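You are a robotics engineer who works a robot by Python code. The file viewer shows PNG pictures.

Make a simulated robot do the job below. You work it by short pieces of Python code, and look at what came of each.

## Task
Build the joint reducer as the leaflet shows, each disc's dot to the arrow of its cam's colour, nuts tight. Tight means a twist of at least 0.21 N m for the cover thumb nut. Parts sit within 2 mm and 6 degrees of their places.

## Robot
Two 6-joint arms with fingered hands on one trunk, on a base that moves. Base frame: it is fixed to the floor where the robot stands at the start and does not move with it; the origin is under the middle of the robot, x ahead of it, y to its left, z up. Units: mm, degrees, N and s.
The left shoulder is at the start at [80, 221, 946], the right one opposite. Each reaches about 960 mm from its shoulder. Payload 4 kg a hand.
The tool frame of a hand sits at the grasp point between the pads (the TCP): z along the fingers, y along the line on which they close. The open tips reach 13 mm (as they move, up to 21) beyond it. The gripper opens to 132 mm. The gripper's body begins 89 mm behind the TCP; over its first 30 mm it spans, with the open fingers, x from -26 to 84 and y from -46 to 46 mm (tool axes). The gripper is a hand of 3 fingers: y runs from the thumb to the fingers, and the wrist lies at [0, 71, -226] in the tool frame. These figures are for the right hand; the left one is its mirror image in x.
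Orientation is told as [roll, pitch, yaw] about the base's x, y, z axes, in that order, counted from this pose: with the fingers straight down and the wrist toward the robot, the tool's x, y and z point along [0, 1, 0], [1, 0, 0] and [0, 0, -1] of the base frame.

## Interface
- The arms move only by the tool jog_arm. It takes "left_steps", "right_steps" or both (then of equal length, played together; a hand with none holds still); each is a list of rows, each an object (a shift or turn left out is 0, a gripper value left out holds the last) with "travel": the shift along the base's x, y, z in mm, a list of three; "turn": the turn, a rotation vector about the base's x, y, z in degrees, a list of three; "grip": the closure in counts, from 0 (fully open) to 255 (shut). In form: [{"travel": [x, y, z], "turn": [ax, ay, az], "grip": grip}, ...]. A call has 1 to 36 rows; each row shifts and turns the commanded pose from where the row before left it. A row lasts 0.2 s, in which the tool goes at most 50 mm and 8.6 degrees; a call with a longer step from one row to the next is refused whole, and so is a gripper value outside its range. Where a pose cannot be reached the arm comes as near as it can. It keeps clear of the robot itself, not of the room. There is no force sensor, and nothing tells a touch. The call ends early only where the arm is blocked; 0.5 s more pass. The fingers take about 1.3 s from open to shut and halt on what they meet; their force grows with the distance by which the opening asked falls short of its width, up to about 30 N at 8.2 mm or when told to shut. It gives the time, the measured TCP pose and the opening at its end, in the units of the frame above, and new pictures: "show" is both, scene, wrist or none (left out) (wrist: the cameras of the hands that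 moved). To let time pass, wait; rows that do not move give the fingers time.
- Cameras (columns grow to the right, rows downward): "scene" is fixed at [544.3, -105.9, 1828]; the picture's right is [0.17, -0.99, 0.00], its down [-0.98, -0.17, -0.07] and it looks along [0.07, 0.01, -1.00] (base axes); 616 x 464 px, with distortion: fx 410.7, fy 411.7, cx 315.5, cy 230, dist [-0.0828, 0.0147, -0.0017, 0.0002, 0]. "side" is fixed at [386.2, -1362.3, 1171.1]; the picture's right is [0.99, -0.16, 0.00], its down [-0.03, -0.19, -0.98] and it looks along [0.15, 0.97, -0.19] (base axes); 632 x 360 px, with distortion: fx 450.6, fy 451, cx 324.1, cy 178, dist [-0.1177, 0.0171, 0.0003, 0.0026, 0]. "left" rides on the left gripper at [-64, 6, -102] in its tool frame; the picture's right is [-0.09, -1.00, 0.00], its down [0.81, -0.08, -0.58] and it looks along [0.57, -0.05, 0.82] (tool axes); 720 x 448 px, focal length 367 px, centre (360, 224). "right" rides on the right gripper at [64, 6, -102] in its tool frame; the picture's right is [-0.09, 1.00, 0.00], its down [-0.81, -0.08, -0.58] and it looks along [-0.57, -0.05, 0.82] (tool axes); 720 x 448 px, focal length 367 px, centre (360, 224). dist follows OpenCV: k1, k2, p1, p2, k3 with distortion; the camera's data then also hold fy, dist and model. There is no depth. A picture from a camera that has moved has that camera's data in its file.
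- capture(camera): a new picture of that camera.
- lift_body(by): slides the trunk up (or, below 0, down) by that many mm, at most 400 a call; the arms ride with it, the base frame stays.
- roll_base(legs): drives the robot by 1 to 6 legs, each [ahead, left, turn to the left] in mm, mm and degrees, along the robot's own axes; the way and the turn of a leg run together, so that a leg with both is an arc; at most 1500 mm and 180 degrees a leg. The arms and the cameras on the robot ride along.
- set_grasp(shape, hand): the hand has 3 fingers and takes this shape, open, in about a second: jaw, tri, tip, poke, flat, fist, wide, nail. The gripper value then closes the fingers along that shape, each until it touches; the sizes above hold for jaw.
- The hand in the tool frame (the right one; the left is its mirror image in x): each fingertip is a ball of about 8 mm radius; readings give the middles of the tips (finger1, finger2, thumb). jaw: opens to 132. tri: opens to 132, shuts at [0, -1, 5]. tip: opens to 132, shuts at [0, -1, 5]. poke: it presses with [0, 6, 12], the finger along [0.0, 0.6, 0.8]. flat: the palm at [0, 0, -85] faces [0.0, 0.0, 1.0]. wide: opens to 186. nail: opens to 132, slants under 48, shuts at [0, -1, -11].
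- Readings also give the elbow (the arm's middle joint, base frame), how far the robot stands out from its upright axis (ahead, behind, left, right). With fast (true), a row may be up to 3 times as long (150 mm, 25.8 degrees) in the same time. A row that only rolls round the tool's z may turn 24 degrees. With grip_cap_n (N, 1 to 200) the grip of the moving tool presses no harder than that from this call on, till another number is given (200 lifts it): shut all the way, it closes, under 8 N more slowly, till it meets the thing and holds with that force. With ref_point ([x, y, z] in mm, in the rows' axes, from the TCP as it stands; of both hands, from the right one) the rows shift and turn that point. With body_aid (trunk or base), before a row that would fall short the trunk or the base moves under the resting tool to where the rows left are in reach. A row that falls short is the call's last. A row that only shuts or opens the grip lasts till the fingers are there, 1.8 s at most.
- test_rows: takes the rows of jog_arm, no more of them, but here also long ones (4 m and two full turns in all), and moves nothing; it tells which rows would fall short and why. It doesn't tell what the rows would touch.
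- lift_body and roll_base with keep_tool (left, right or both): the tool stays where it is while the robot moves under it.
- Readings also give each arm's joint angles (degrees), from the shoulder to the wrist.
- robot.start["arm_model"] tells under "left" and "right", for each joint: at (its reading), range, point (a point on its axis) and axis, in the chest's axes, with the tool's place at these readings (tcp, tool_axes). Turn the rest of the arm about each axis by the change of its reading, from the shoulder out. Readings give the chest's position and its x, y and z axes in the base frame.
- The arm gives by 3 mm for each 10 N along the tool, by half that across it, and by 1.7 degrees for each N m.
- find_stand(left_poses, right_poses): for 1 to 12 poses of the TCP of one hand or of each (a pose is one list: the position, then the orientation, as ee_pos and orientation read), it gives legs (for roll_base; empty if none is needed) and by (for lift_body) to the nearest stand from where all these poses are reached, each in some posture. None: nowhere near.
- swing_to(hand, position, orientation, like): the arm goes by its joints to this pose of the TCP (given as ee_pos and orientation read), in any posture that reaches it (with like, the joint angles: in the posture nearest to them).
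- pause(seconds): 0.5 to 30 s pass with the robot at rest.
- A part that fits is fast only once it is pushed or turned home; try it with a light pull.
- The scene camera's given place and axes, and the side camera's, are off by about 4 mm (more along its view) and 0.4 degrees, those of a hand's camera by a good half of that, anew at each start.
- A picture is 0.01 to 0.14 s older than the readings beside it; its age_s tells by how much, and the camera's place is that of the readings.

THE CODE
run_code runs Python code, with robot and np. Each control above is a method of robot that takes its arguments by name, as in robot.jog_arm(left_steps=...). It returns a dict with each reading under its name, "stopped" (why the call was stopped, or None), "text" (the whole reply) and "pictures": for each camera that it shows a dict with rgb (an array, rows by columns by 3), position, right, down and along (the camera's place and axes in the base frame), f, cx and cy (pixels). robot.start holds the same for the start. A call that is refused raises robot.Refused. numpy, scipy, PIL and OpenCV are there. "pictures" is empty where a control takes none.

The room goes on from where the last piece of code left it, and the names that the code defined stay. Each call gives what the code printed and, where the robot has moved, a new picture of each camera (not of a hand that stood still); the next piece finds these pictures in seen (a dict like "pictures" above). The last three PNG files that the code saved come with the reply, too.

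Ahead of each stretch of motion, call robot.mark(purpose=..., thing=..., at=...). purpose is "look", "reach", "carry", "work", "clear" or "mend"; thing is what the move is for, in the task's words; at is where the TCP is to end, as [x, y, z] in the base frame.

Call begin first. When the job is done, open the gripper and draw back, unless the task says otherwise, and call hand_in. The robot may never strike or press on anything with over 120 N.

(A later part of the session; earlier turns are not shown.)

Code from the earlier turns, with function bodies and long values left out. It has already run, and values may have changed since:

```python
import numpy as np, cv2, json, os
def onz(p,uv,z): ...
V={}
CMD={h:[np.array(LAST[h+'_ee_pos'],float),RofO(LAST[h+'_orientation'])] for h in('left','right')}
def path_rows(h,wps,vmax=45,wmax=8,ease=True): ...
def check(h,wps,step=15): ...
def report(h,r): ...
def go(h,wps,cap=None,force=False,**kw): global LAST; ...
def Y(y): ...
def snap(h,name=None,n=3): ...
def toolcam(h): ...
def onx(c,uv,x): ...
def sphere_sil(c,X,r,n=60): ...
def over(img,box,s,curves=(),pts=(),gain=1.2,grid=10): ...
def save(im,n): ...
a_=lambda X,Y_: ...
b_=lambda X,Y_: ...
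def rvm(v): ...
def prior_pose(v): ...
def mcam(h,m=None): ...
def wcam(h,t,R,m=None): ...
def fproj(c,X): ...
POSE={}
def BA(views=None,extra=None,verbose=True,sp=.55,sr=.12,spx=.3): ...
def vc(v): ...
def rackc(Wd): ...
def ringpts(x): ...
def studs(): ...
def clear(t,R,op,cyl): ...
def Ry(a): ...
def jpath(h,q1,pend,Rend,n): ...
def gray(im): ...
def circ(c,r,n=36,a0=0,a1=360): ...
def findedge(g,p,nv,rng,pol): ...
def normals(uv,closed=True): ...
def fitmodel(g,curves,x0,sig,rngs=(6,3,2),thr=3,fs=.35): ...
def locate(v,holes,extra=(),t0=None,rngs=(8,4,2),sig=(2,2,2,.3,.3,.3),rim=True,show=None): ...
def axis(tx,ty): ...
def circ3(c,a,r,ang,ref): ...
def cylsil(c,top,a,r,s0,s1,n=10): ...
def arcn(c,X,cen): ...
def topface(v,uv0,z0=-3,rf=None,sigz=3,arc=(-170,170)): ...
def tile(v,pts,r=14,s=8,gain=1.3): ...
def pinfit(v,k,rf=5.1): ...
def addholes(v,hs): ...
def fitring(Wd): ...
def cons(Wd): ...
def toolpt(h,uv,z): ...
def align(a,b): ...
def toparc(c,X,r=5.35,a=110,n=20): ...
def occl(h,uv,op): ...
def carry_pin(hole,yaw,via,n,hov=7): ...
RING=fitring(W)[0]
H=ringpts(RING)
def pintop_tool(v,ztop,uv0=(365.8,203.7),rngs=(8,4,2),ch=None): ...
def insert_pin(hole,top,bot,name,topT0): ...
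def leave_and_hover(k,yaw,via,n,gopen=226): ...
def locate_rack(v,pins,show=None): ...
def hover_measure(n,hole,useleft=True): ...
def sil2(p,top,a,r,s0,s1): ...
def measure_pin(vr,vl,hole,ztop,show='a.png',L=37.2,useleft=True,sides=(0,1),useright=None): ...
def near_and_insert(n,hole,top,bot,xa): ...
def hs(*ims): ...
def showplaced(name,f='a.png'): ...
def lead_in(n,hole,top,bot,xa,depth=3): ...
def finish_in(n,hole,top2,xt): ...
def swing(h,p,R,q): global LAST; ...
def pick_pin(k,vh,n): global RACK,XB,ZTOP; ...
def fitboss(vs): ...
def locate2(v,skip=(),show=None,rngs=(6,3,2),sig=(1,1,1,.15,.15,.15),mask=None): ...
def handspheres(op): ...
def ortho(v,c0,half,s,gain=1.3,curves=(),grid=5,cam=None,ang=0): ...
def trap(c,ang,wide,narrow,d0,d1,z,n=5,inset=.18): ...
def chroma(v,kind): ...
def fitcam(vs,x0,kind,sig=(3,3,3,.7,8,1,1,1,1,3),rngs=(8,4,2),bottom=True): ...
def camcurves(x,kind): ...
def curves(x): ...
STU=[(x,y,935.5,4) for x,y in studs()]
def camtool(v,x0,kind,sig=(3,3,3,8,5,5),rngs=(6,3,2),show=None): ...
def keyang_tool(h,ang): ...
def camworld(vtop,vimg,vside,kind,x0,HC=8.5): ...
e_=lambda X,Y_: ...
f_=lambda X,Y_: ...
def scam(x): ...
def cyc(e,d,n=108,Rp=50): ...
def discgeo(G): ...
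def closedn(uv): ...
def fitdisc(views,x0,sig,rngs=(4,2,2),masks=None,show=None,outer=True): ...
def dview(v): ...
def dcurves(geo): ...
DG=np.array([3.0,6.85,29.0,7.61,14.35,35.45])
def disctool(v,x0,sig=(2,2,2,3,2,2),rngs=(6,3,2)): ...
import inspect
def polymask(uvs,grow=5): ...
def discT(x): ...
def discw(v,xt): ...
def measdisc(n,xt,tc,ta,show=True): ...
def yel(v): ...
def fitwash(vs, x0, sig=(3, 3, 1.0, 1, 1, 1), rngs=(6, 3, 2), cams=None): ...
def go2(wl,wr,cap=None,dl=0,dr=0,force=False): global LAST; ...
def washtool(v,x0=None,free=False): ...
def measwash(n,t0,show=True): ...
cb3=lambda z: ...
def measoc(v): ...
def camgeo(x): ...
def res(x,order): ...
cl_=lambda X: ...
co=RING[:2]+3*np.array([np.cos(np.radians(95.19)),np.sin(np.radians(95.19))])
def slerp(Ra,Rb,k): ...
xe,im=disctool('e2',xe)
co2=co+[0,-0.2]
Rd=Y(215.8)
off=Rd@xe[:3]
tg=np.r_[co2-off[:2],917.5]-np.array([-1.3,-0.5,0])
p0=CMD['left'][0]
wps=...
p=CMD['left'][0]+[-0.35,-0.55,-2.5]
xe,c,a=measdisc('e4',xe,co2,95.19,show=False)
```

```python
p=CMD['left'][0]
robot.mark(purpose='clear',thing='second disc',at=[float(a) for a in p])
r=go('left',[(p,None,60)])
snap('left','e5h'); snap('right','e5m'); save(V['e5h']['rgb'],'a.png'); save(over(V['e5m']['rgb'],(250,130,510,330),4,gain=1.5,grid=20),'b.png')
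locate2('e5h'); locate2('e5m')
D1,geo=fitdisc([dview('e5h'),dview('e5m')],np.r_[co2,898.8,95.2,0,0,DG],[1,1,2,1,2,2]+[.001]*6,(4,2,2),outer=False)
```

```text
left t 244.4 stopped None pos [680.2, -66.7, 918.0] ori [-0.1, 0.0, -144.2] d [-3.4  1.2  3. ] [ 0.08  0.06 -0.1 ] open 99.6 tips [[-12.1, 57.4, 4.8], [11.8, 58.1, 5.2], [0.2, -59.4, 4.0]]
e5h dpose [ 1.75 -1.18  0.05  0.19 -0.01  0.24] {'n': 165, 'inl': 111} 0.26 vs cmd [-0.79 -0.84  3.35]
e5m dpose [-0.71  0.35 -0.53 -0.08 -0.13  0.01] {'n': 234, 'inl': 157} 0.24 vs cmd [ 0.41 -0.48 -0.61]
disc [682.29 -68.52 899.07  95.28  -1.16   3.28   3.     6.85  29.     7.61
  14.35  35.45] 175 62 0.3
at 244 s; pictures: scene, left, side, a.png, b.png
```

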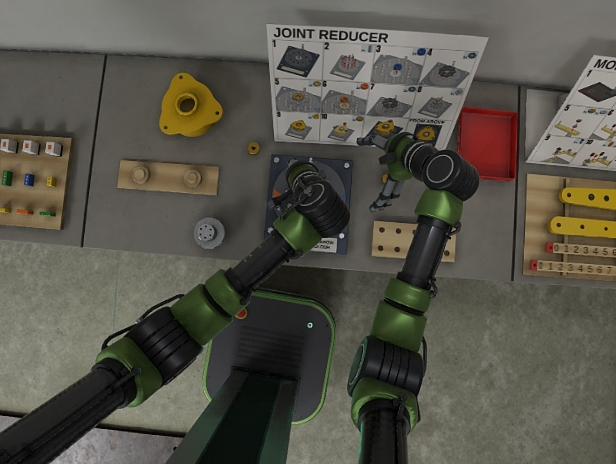

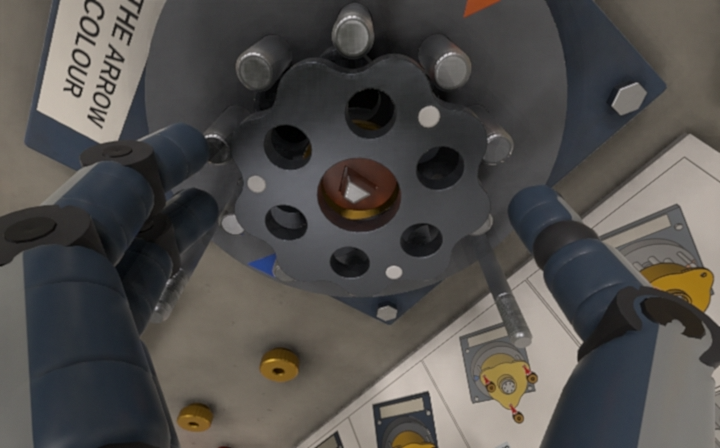

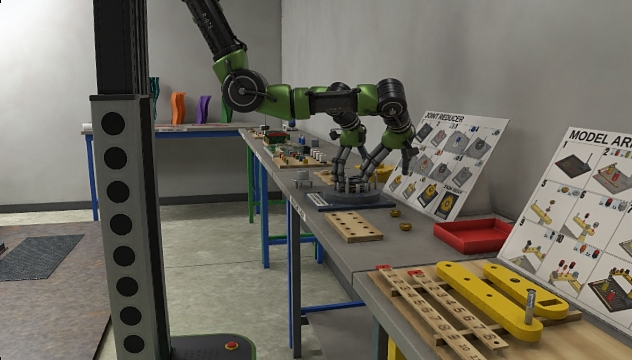

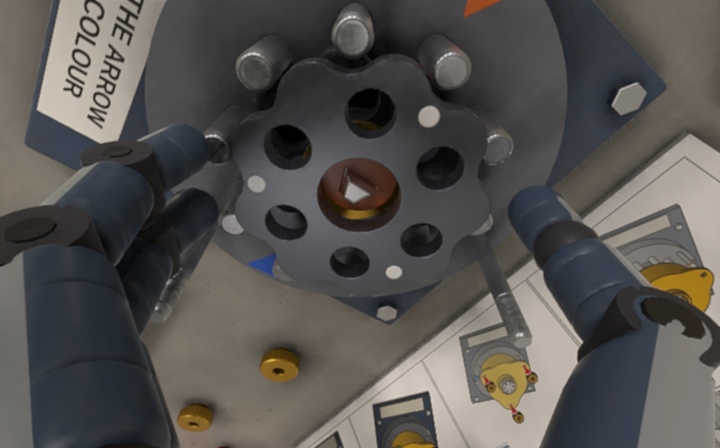

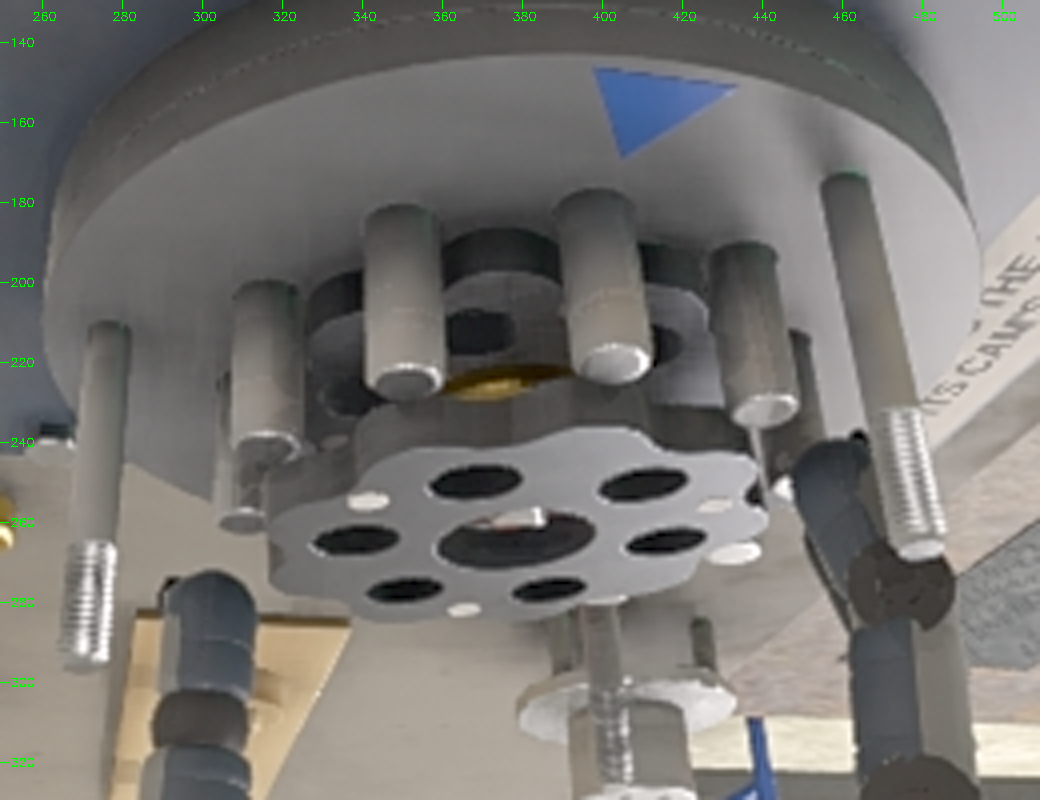

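```python
m=mcam('left')
mk=polymask([np.array([[228,50],[490,50],[495,290],[228,290]])],0)
locate2('e5h',mask=mk); locate2('e5m',mask=polymask([np.array([[312,232],[445,232],[445,290],[312,290]])],0))
D1,geo=fitdisc([dview('e5h'),dview('e5m')],np.r_[co2,908.5,95.2,-2,2,DG],[2,2,4,2,4,4]+[.001]*6,(8,5,3,2))
save(over(V['e5h']['rgb'],(190,0,540,320),3,[fproj(vc('e5h'),c) for c in dcurves(geo)],gain=1.5,grid=20),'a.png')
save(over(V['e5m']['rgb'],(290,200,470,300),7,[fproj(vc('e5m'),c) for c in dcurves(geo)],gain=1.5,grid=20),'b.png')
def pingaps(D):
    F=rvm([D[4],D[5],0])@rvm([0,0,D[3]]); o=cyc(3,6.85); o=np.r_[o,o[:1]]; s=np.linspace(0,1,6)[:-1,None,None]; o=(o[None,:-1]*(1-s)+o[None,1:]*s).reshape(-1,3)
    b=(o-[0,0,9])@F.T+D[:3]
    for i in range(10):
        d=np.hypot(*(b[:,:2]-H[i][:2]).T); j=d.argmin(); print(i,round((RING[4]+36*i),0),'gap',round(d[j]-6,2),'bottom-pintop',round(b[j,2]-902.4,2))
pingaps(D1); print(D1[:2]-co2)
```

```text
e5h dpose [ 1.58 -0.75 -0.11 -0.02 -0.11  0.03] {'n': 70, 'inl': 58} 0.22 vs cmd [-0.95 -0.41  3.19]
e5m dpose [-0.6   0.2  -0.55 -0.01 -0.11  0.09] {'n': 144, 'inl': 107} 0.24 vs cmd [ 0.51 -0.62 -0.63]
disc [682.64 -70.56 908.84  93.95  -0.91  -4.04   3.     6.85  29.     7.61
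  14.35  35.45] 509 412 0.3
0 -85.0 gap -1.04 bottom-pintop -1.58
1 -49.0 gap -1.5 bottom-pintop 0.11
2 -13.0 gap -1.54 bottom-pintop 0.72
3 23.0 gap -1.09 bottom-pintop -0.0
4 59.0 gap -0.08 bottom-pintop -1.78
5 95.0 gap 1.63 bottom-pintop -3.83
6 131.0 gap 3.17 bottom-pintop -4.88
7 167.0 gap 2.12 bottom-pintop -5.72
8 203.0 gap 0.9 bottom-pintop -5.26
9 239.0 gap -0.21 bottom-pintop -3.66
[ 0.66258997 -1.46274006]
at 244 s; pictures: a.png, b.png
```

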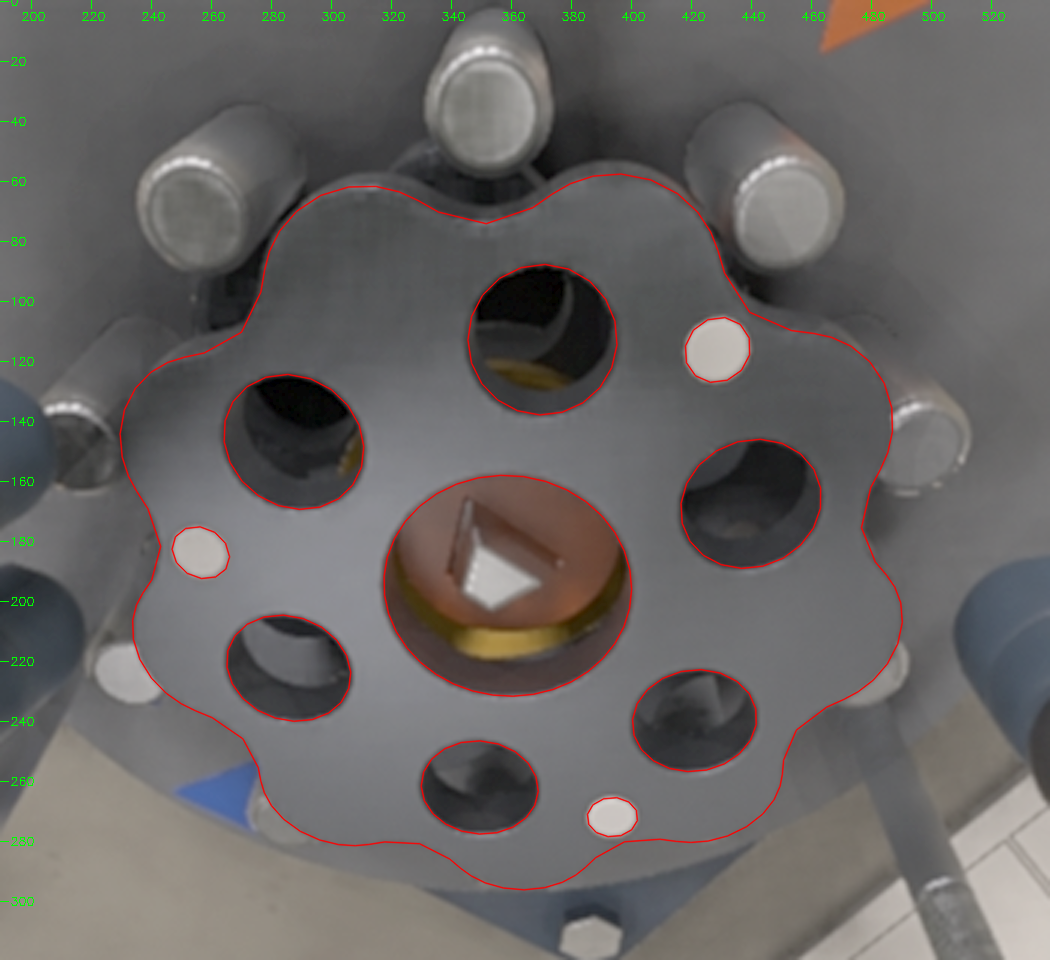

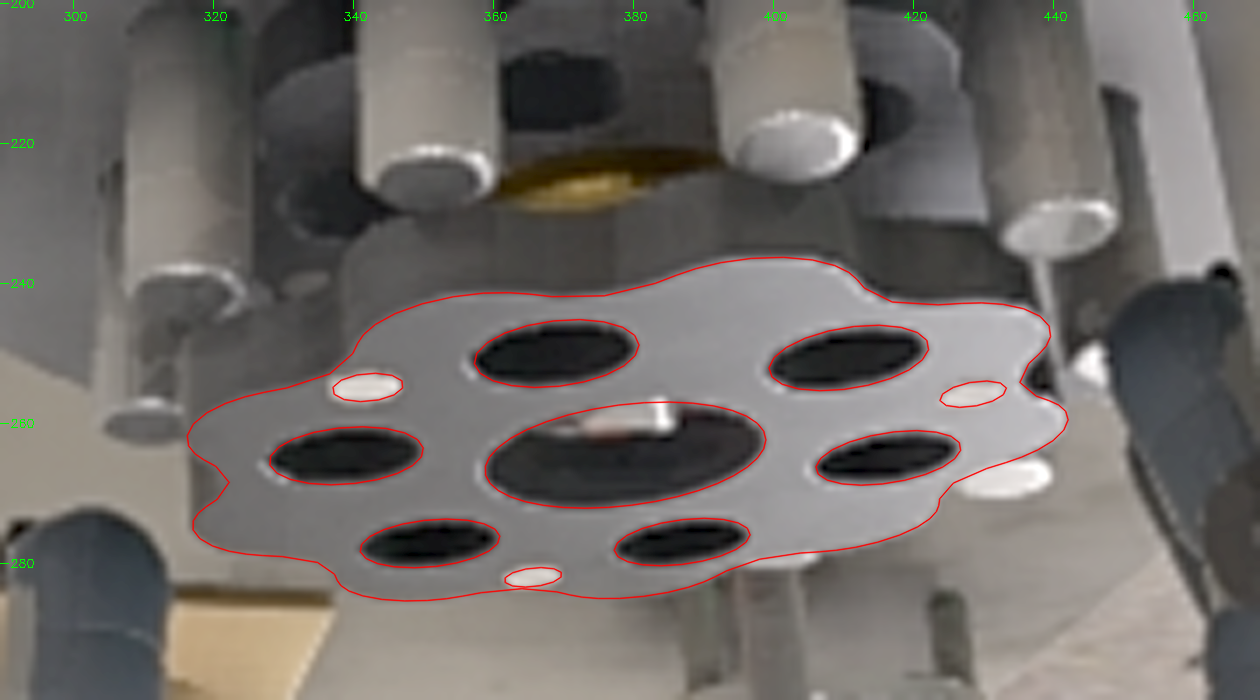

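```python
u=np.array([np.cos(np.radians(-46.5)),np.sin(np.radians(-46.5)),0]); Rl=CMD['left'][1]
Pc=np.r_[D1[:2],0]+u*(46.15+7.9)
tipt=np.array([-12,8,5.]); bias=np.array([-1.0,-0.3,2.5])
S=Pc+u*5-Rl@tipt; S[2]=918.7; print(S,'stud clearance',round(clear(S,Rl,0,STU),1),round(clear(S-u*8,Rl,0,STU),1))
p=CMD['left'][0]; Sc=S-bias
robot.mark(purpose='mend',thing='second disc',at=[float(a) for a in Sc])
r=go('left',[(p+[0,0,18],Rl,60,12),(p+[10,-10,22],Rl,255,5),(Sc+[0,0,20],Rl,255,14),(Sc,Rl,255,8)],cap=12)
snap('left','e6h'); snap('right','e6m'); print(V['e6h']['rd']['left_fingertips'])
save(V['e6h']['rgb'],'a.png'); save(over(V['e6m']['rgb'],(250,150,510,330),4,gain=1.5,grid=20),'b.png')
```

```text
[ 736.80323149 -118.42049896  918.7       ] stud clearance 21.1 15.0
left t 247.8 stopped None pos [735.9, -118.0, 917.4] ori [-0.1, 0.0, -144.2] d [-1.9  0.1  1.2] [ 0.08  0.06 -0.1 ] open 16.4 tips [[-12.5, 16.6, 4.3], [12.8, 16.8, 5.4], [0.1, -16.2, 4.0]]
[[-12.5, 16.6, 4.3], [12.8, 16.8, 5.4], [0.1, -16.2, 4.0]]
at 248 s; pictures: scene, left, side, a.png, b.png
```

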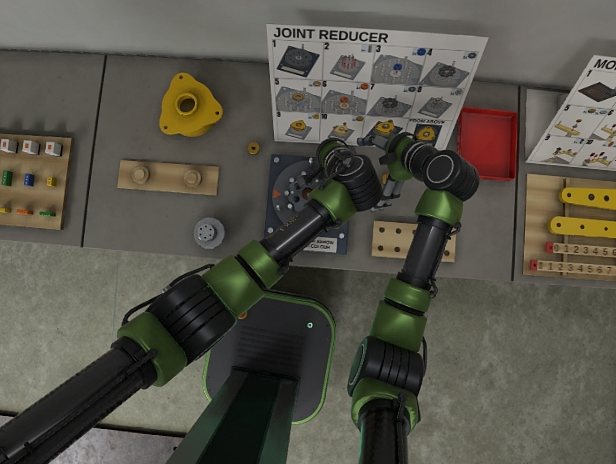

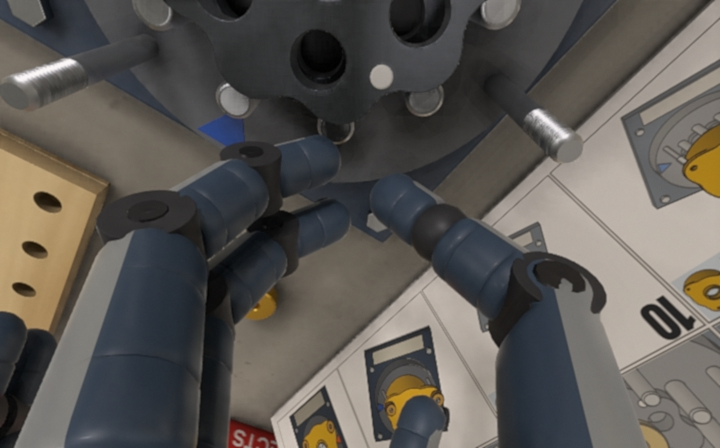

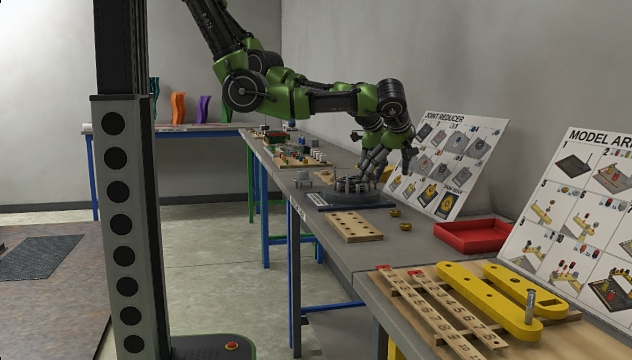

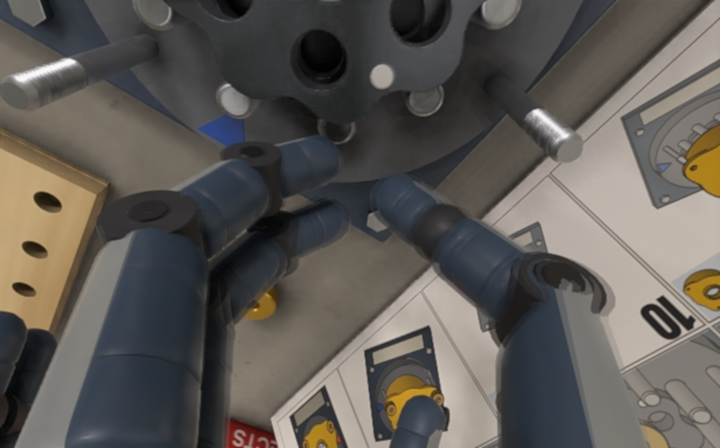

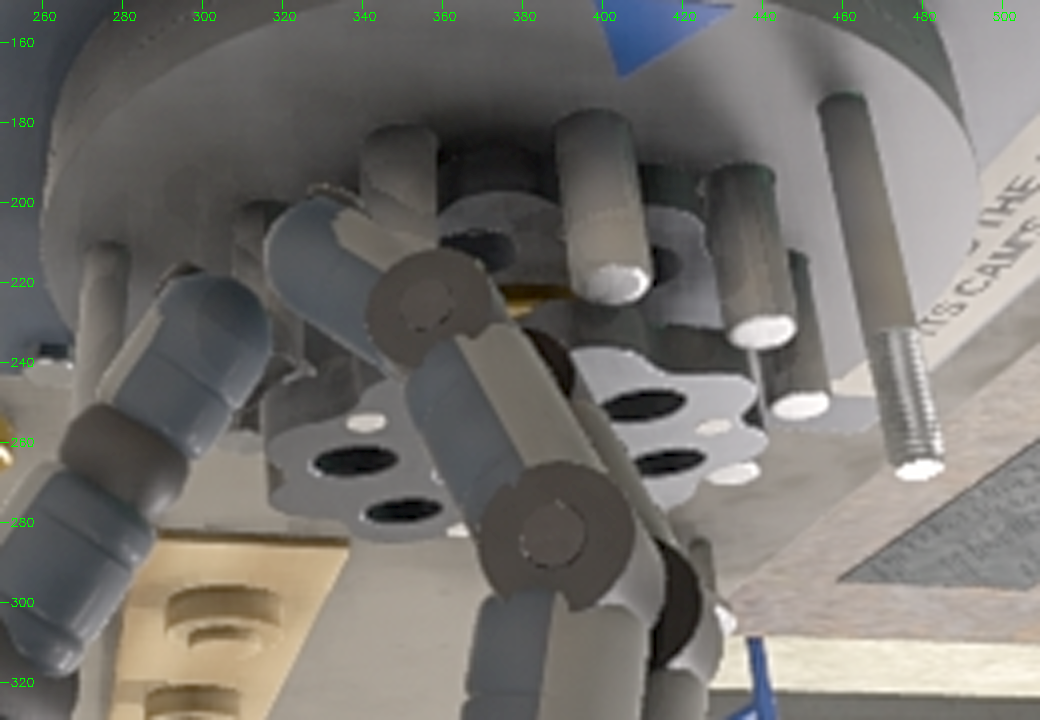

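```python
snap('left','e6h'); rd=V['e6h']['rd']; print(rd['left_fingertips'],rd['left_opening'],rd['time_s'] if 'time_s' in rd else '')
locate2('e6h',mask=polymask([np.array([[160,0],[490,0],[450,100],[330,125],[220,90]])],0),sig=(1.5,1.5,1.5,.2,.2,.2))
t,R=POSE['e6h']; tips=np.array(rd['left_fingertips'])@R.T+t; print(t,tips.round(1),Pc.round(1), ((tips[0]-Pc)[:2]@u[:2]).round(2), np.cross(u[:2],(tips[0]-Pc)[:2]).round(2))
save(over(V['e6h']['rgb'],(200,0,520,260),4,[fproj(vc('e6h'),c) for c in dcurves(geo)],gain=1.5,grid=20),'a.png')
```

```text
[[-12.5, 16.6, 4.3], [12.8, 16.8, 5.4], [0.1, -16.2, 4.0]] 16.4 247.8
e6h dpose [ 1.22 -0.18 -0.26 -0.17  0.16  0.12] {'n': 51, 'inl': 44} 0.16 vs cmd [-0.93 -0.21  1.58]
[ 736.87756284 -118.33034846  917.78308101] [[ 716.1 -118.   913.6]
 [ 730.8 -138.6  912.4]
 [ 750.  -108.9  913.7]] [ 719.8 -109.8    0. ] 3.36 -8.37
at 248 s; pictures: a.png
```

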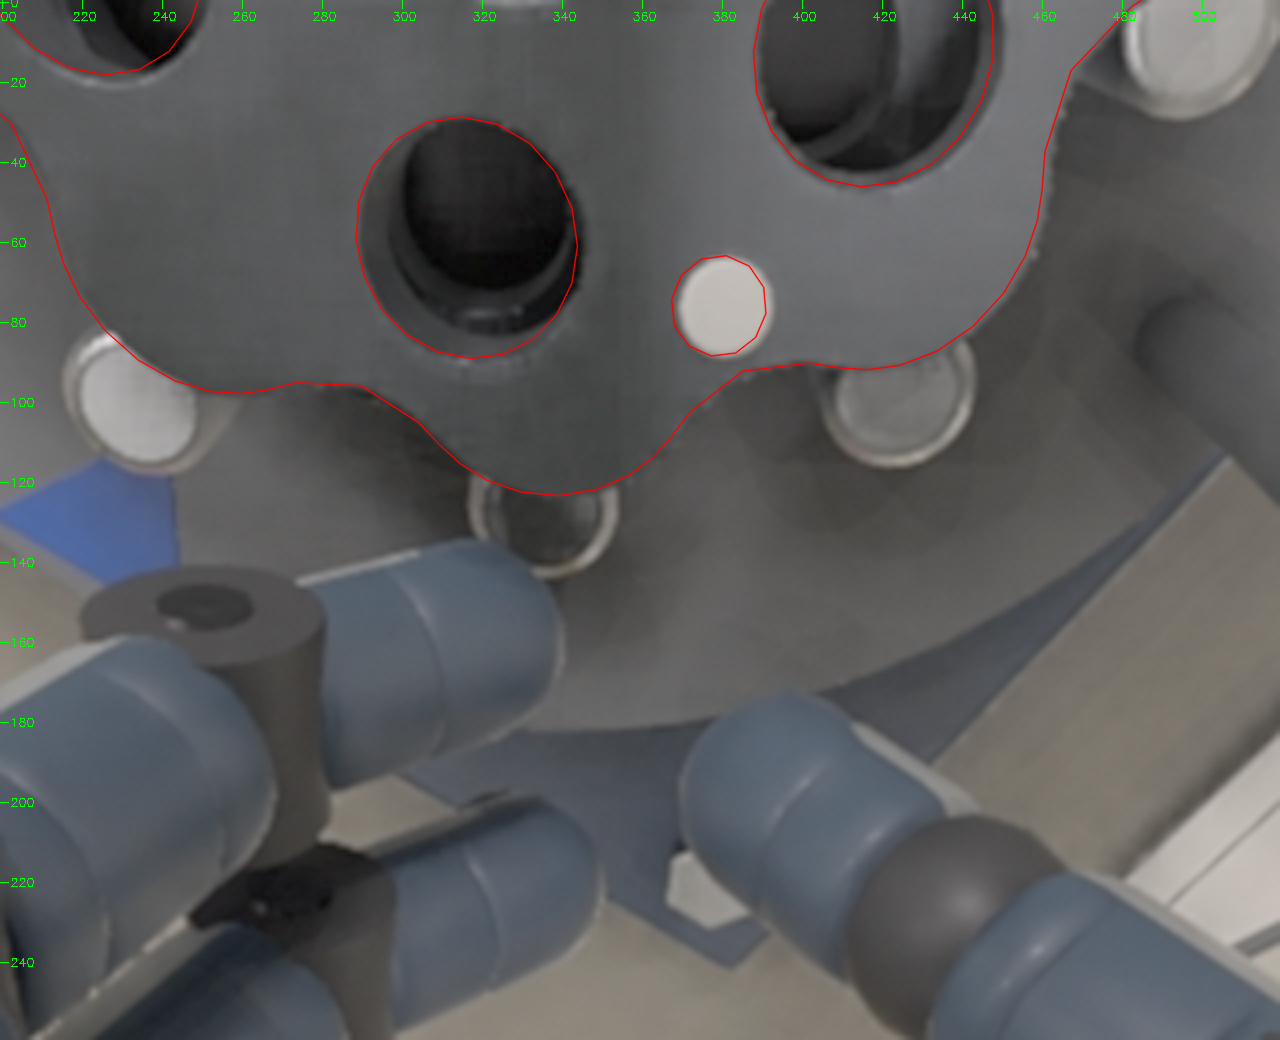

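```python
p=CMD['left'][0]
r=go('left',[(p+[0,0,0.5],Rl,255),(p+[0,0,0.5],Rl,255),(p+[0,0,0.5],Rl,255)],cap=12)
snap('left','e7h'); rd=V['e7h']['rd']; print(rd['left_fingertips'],rd['left_opening'])
locate2('e7h',mask=polymask([np.array([[160,0],[490,0],[450,100],[330,125],[220,90]])],0),sig=(1.5,1.5,1.5,.2,.2,.2))
t,R=POSE['e7h']; tips=np.array(rd['left_fingertips'])@R.T+t; print(t,tips.round(1),Pc.round(1), ((tips[0]-Pc)[:2]@u[:2]).round(2), np.cross(u[:2],(tips[0]-Pc)[:2]).round(2))
save(over(V['e7h']['rgb'],(200,0,520,260),4,[fproj(vc('e7h'),c) for c in dcurves(geo)],gain=1.5,grid=20),'a.png')
```

```text
left t 249.6 stopped None pos [736.1, -118.3, 917.5] ori [-0.1, 0.0, -144.2] d [-1.7 -0.2  0.8] [ 0.08  0.06 -0.1 ] open 0.1 tips [[-11.9, 6.8, 3.0], [11.8, 3.8, 4.2], [0.1, -2.0, 2.6]]
[[-11.9, 6.8, 3.0], [11.8, 3.8, 4.2], [0.1, -2.0, 2.6]] 0.1
e7h dpose [ 1.11  0.08 -0.2  -0.13  0.09  0.07] {'n': 48, 'inl': 42} 0.18 vs cmd [-0.98 -0.11  1.14]
[ 736.82274216 -118.22775693  917.84354795] [[ 724.3 -112.6  914.9]
 [ 740.7 -130.   913.6]
 [ 738.5 -117.1  915.2]] [ 719.8 -109.8    0. ] 5.13 1.32
at 250 s; pictures: scene, left, side, a.png
```

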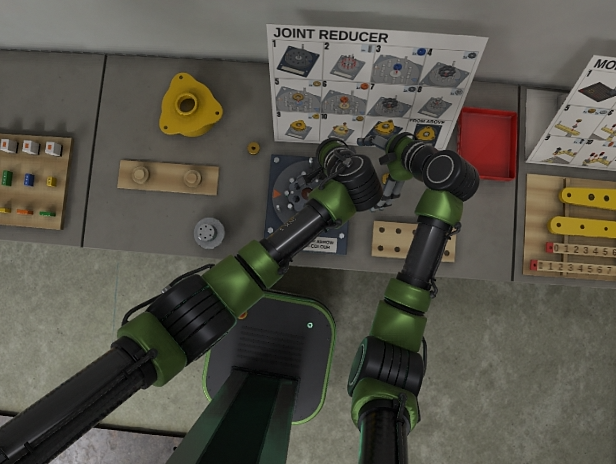

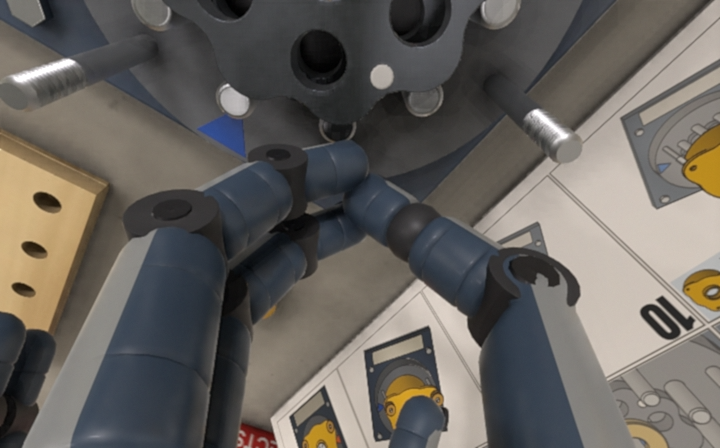

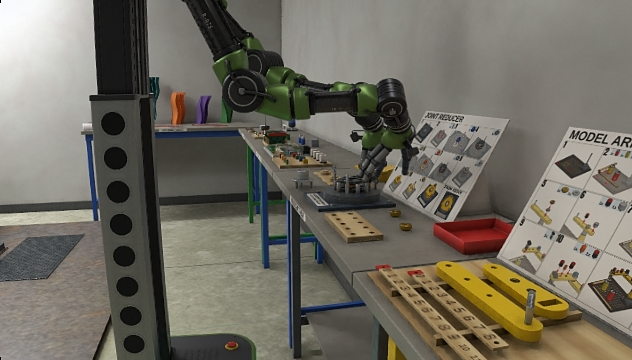

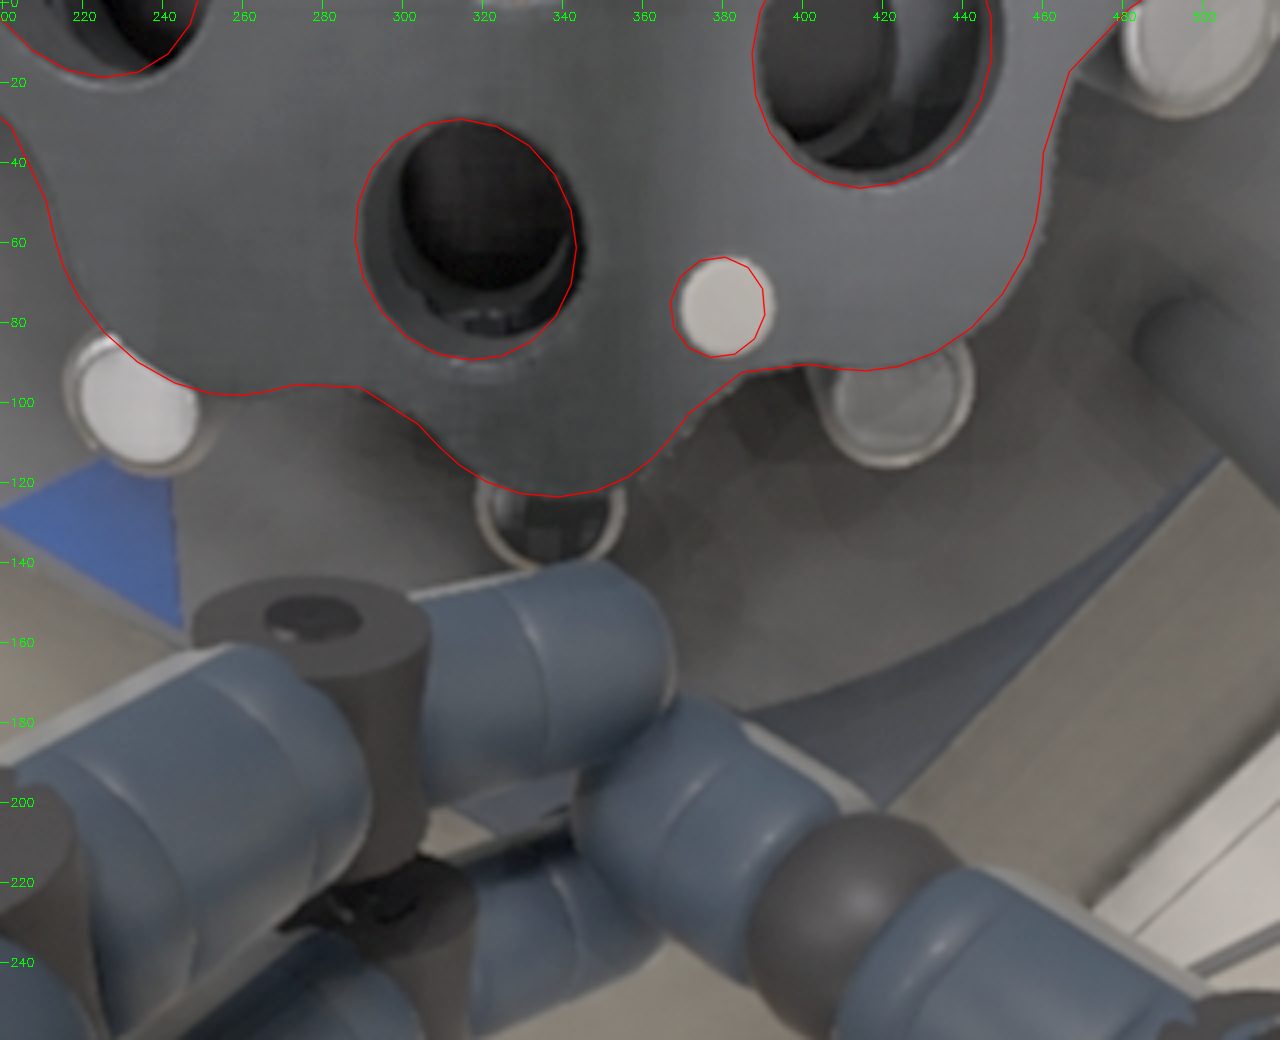

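```python
p=CMD['left'][0]
r=go('left',[(p-u*4,Rl,None,2),(p-u*7.8,Rl,None,1)],ease=False)
snap('left','e8h'); snap('right','e8m')
save(over(V['e8h']['rgb'],(160,0,560,260),3,gain=1.5,grid=20),'a.png'); save(over(V['e8m']['rgb'],(250,150,510,330),4,gain=1.5,grid=20),'b.png')
```

```text
left t 251.2 stopped None pos [730.8, -111.3, 918.2] ori [-0.1, 0.0, -144.2] d [-1.6  1.2  1.5] [ 0.08  0.06 -0.1 ] open 0.1 tips [[-11.5, 5.5, 3.2], [12.1, 4.1, 4.1], [0.1, -2.0, 2.6]]
at 251 s; pictures: scene, left, side, a.png, b.png
```

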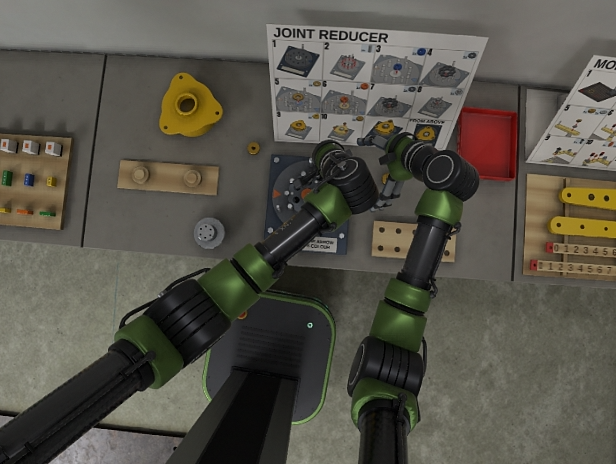

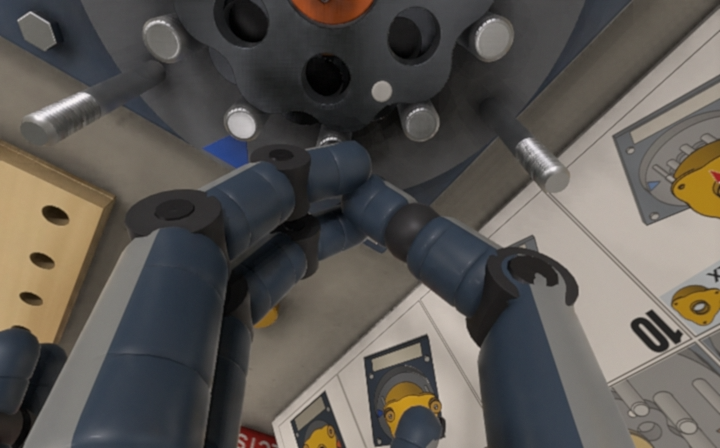

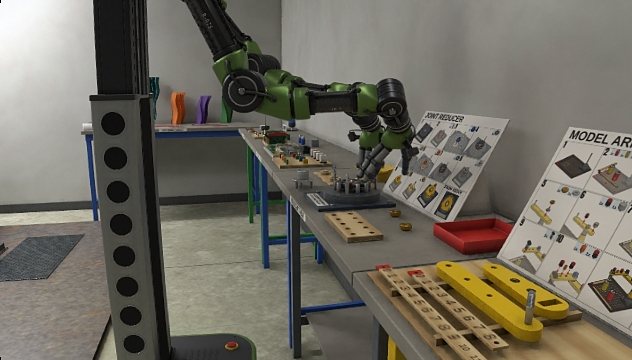

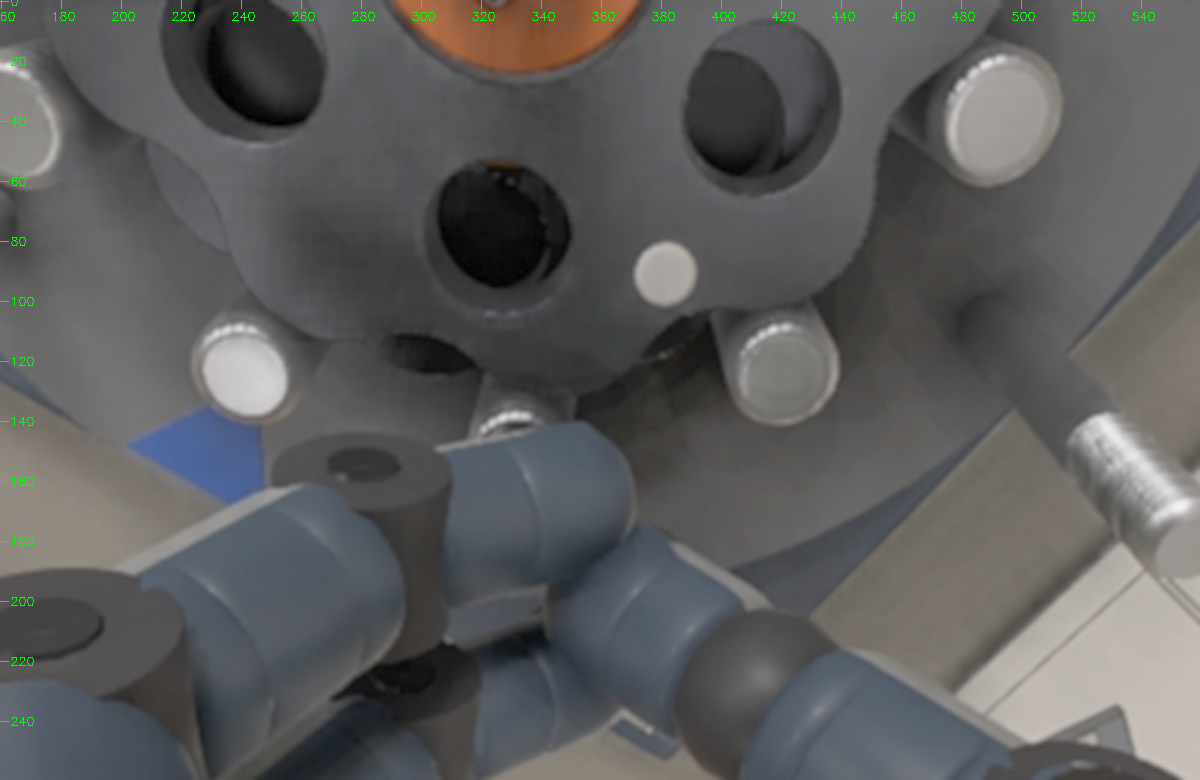

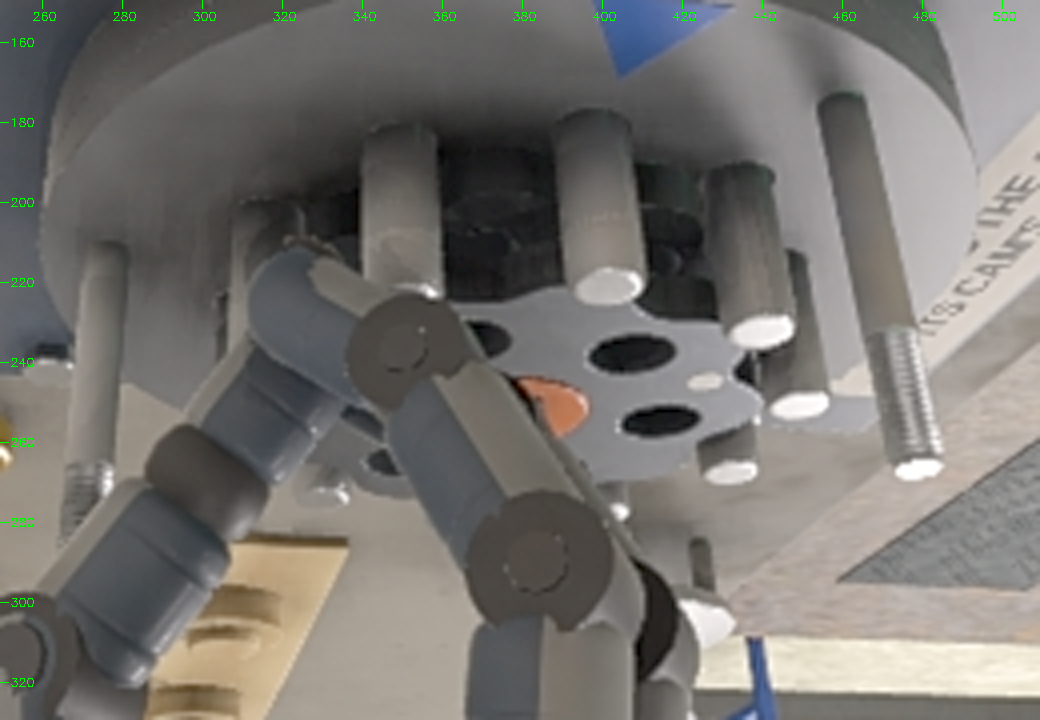

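```python
HB=np.array([558.4,146.7,870.]); good=[]
for k in V:
    try: c=wcam(V[k]['hand'],*(POSE[k] if k in POSE else prior_pose(V[k])))
    except Exception as e: continue
    d=HB-c['position']
    if d@c['along']<0: continue
    uv=fproj(c,HB[None])[0]
    if 20<uv[0]<700 and 20<uv[1]<430 and not occl(V[k]['hand'],uv[None],V[k]['rd'][V[k]['hand']+'_opening'])[0]:
        good.append(k); print(k,k in POSE,uv.round(),round(np.linalg.norm(d)),'az',round(np.degrees(np.arctan2(-d[1],-d[0]))),'el',round(np.degrees(np.arcsin(-d[2]/np.linalg.norm(d)))))
```

```text
p9c True [237. 382.] 300 az -57 el 30
p9e True [235. 398.] 296 az -57 el 28
p9d True [235. 405.] 292 az -57 el 27
p10c True [344. 408.] 321 az -69 el 28
p10e True [343. 424.] 318 az -69 el 26
p10d True [343. 428.] 315 az -69 el 26
rm0 True [405. 308.] 510 az -64 el 16
rm1 True [404. 309.] 510 az -64 el 16
rm2 False [404. 308.] 512 az -64 el 16
rm3 False [404. 309.] 512 az -64 el 16
rm4 True [404. 309.] 510 az -64 el 16
rm5 True [404. 309.] 510 az -64 el 16
d1m True [404. 309.] 511 az -64 el 16
d2m True [404. 309.] 511 az -64 el 16
d3m True [404. 309.] 511 az -64 el 16
d4m True [405. 309.] 511 az -64 el 16
w8 True [340. 389.] 364 az -60 el 30
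o3 True [ 34. 318.] 329 az -49 el 29
o4 True [ 27. 322.] 327 az -49 el 28
o5 True [ 29. 325.] 325 az -49 el 28
o6 True [ 20. 329.] 323 az -49 el 27
o7 False [ 20. 328.] 322 az -49 el 28
o8 True [ 35. 323.] 319 az -49 el 28
e3m True [405. 310.] 511 az -64 el 16
e4m True [405. 310.] 511 az -64 el 16
e5m True [405. 310.] 511 az -64 el 16
e6m False [406. 309.] 512 az -64 el 16
e8m False [405. 309.] 512 az -64 el 16
at 251 s; pictures: none, as the robot has not moved
```

```python
def cropat(k,P,w,h,s,curves=(),gain=1.2,rot=True):
    c=vc(k); uv=fproj(c,np.array(P,float)[None])[0]; u0=int(np.clip(uv[0]-w/2,0,720-w)); v0=int(np.clip(uv[1]-h/2,0,448-h))
    return over(V[k]['rgb'],(u0,v0,u0+w,v0+h),s,[fproj(c,q) for q in curves],gain=gain,grid=20)
save(hs(cropat('p9c',HB,130,130,5),cropat('p10c',HB,120,130,5)),'a.png')
save(hs(cropat('w8',HB,110,120,6),cropat('rm1',HB,80,80,9)),'b.png')
save(hs(cropat('o3',HB,110,150,5),cropat('o8',HB,110,150,5)),'c.png')
```

```text
at 251 s; pictures: a.png, b.png, c.png
```

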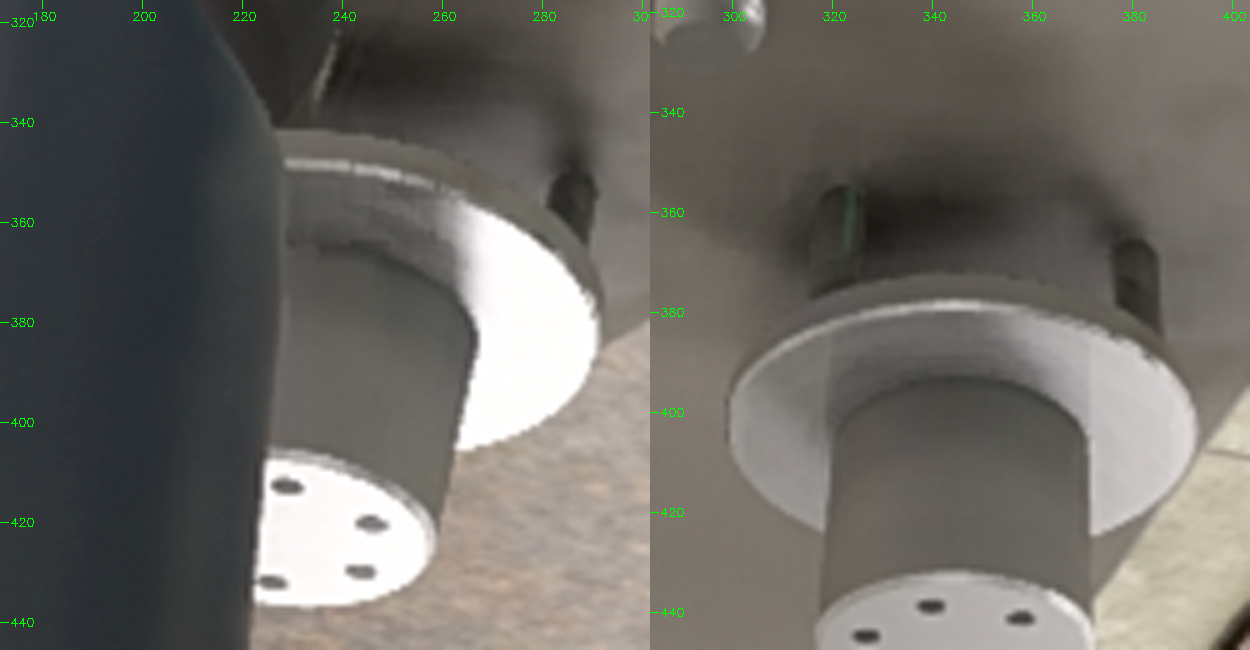

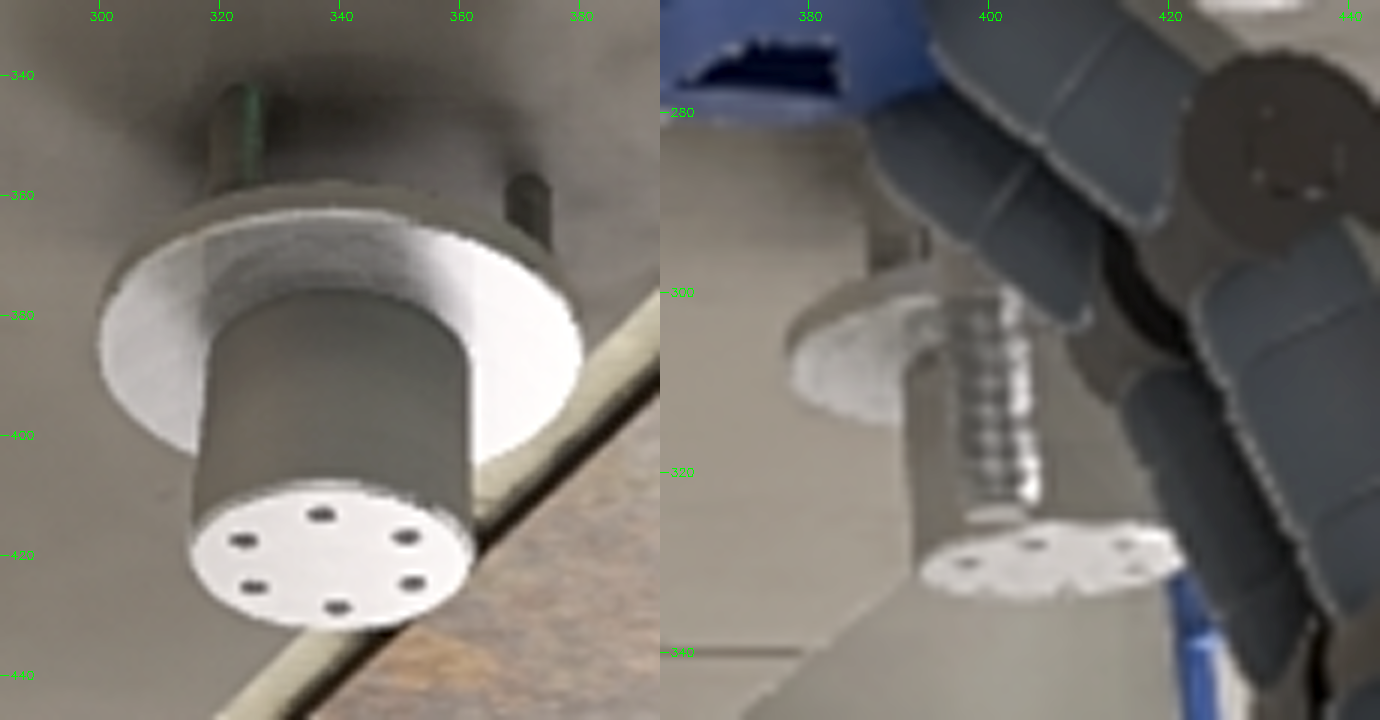

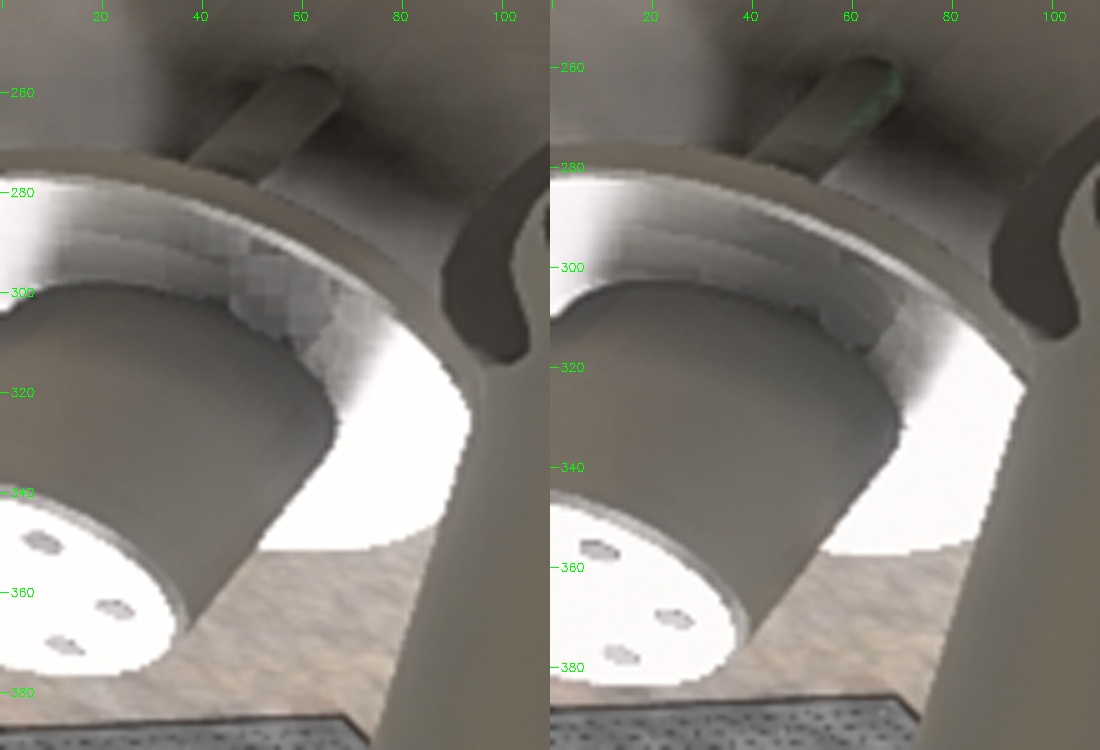

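```python
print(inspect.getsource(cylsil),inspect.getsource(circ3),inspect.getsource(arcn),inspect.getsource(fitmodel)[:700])
c=vc('w8')
hp=np.array([[336.8,413.3],[351,417],[352.2,424.6],[339.6,428.7],[325.8,425.2],[324,417.4]])
for z in(895,900,905):
    P=onz(c,hp,z); m_=P.mean(0); print(z,m_.round(1),np.hypot(*(P-m_)[:,:2].T).round(1),(np.degrees(np.arctan2(P[:,1]-m_[1],P[:,0]-m_[0]))%60).round(1))
print(onz(c,np.array([[323.5,344],[371.5,358.5]]),841))
c=vc('p10c'); print(onz(c,np.array([[322,356.5],[380.5,367.5]]),841))
```

```text
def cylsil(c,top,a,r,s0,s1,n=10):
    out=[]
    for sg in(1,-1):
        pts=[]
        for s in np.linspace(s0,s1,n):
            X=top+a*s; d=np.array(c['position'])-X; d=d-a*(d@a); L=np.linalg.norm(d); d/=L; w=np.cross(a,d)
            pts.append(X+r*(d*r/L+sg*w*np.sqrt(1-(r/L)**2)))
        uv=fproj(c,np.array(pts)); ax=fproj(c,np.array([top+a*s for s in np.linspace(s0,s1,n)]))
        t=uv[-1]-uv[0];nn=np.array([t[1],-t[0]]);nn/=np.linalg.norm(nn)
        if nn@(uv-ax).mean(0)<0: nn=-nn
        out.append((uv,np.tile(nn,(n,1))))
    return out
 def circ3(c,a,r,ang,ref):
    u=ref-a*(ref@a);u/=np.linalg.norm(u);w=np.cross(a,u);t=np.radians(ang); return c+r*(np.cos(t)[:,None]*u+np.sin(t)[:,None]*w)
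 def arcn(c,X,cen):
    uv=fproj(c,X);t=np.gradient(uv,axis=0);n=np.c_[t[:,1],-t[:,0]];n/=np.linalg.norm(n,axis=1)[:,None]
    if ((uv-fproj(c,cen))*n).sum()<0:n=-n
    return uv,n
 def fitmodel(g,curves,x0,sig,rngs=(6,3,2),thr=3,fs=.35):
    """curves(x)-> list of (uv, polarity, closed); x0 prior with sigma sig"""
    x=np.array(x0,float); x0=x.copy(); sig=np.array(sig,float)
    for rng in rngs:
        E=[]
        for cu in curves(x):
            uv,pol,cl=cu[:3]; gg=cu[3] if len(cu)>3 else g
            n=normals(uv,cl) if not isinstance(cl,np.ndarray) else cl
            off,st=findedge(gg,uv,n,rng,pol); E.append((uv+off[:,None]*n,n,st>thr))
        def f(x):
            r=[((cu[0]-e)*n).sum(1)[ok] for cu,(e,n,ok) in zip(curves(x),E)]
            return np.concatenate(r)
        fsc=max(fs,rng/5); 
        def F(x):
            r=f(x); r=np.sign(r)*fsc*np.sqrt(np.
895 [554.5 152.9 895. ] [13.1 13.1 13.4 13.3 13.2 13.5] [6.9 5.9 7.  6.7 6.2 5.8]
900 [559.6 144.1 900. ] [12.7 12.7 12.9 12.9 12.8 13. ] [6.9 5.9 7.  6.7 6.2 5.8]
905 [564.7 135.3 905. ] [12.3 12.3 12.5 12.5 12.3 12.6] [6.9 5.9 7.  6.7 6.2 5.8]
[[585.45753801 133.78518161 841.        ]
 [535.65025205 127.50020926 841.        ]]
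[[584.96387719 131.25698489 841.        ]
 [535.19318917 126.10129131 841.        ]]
at 251 s; pictures: none, as the robot has not moved
```

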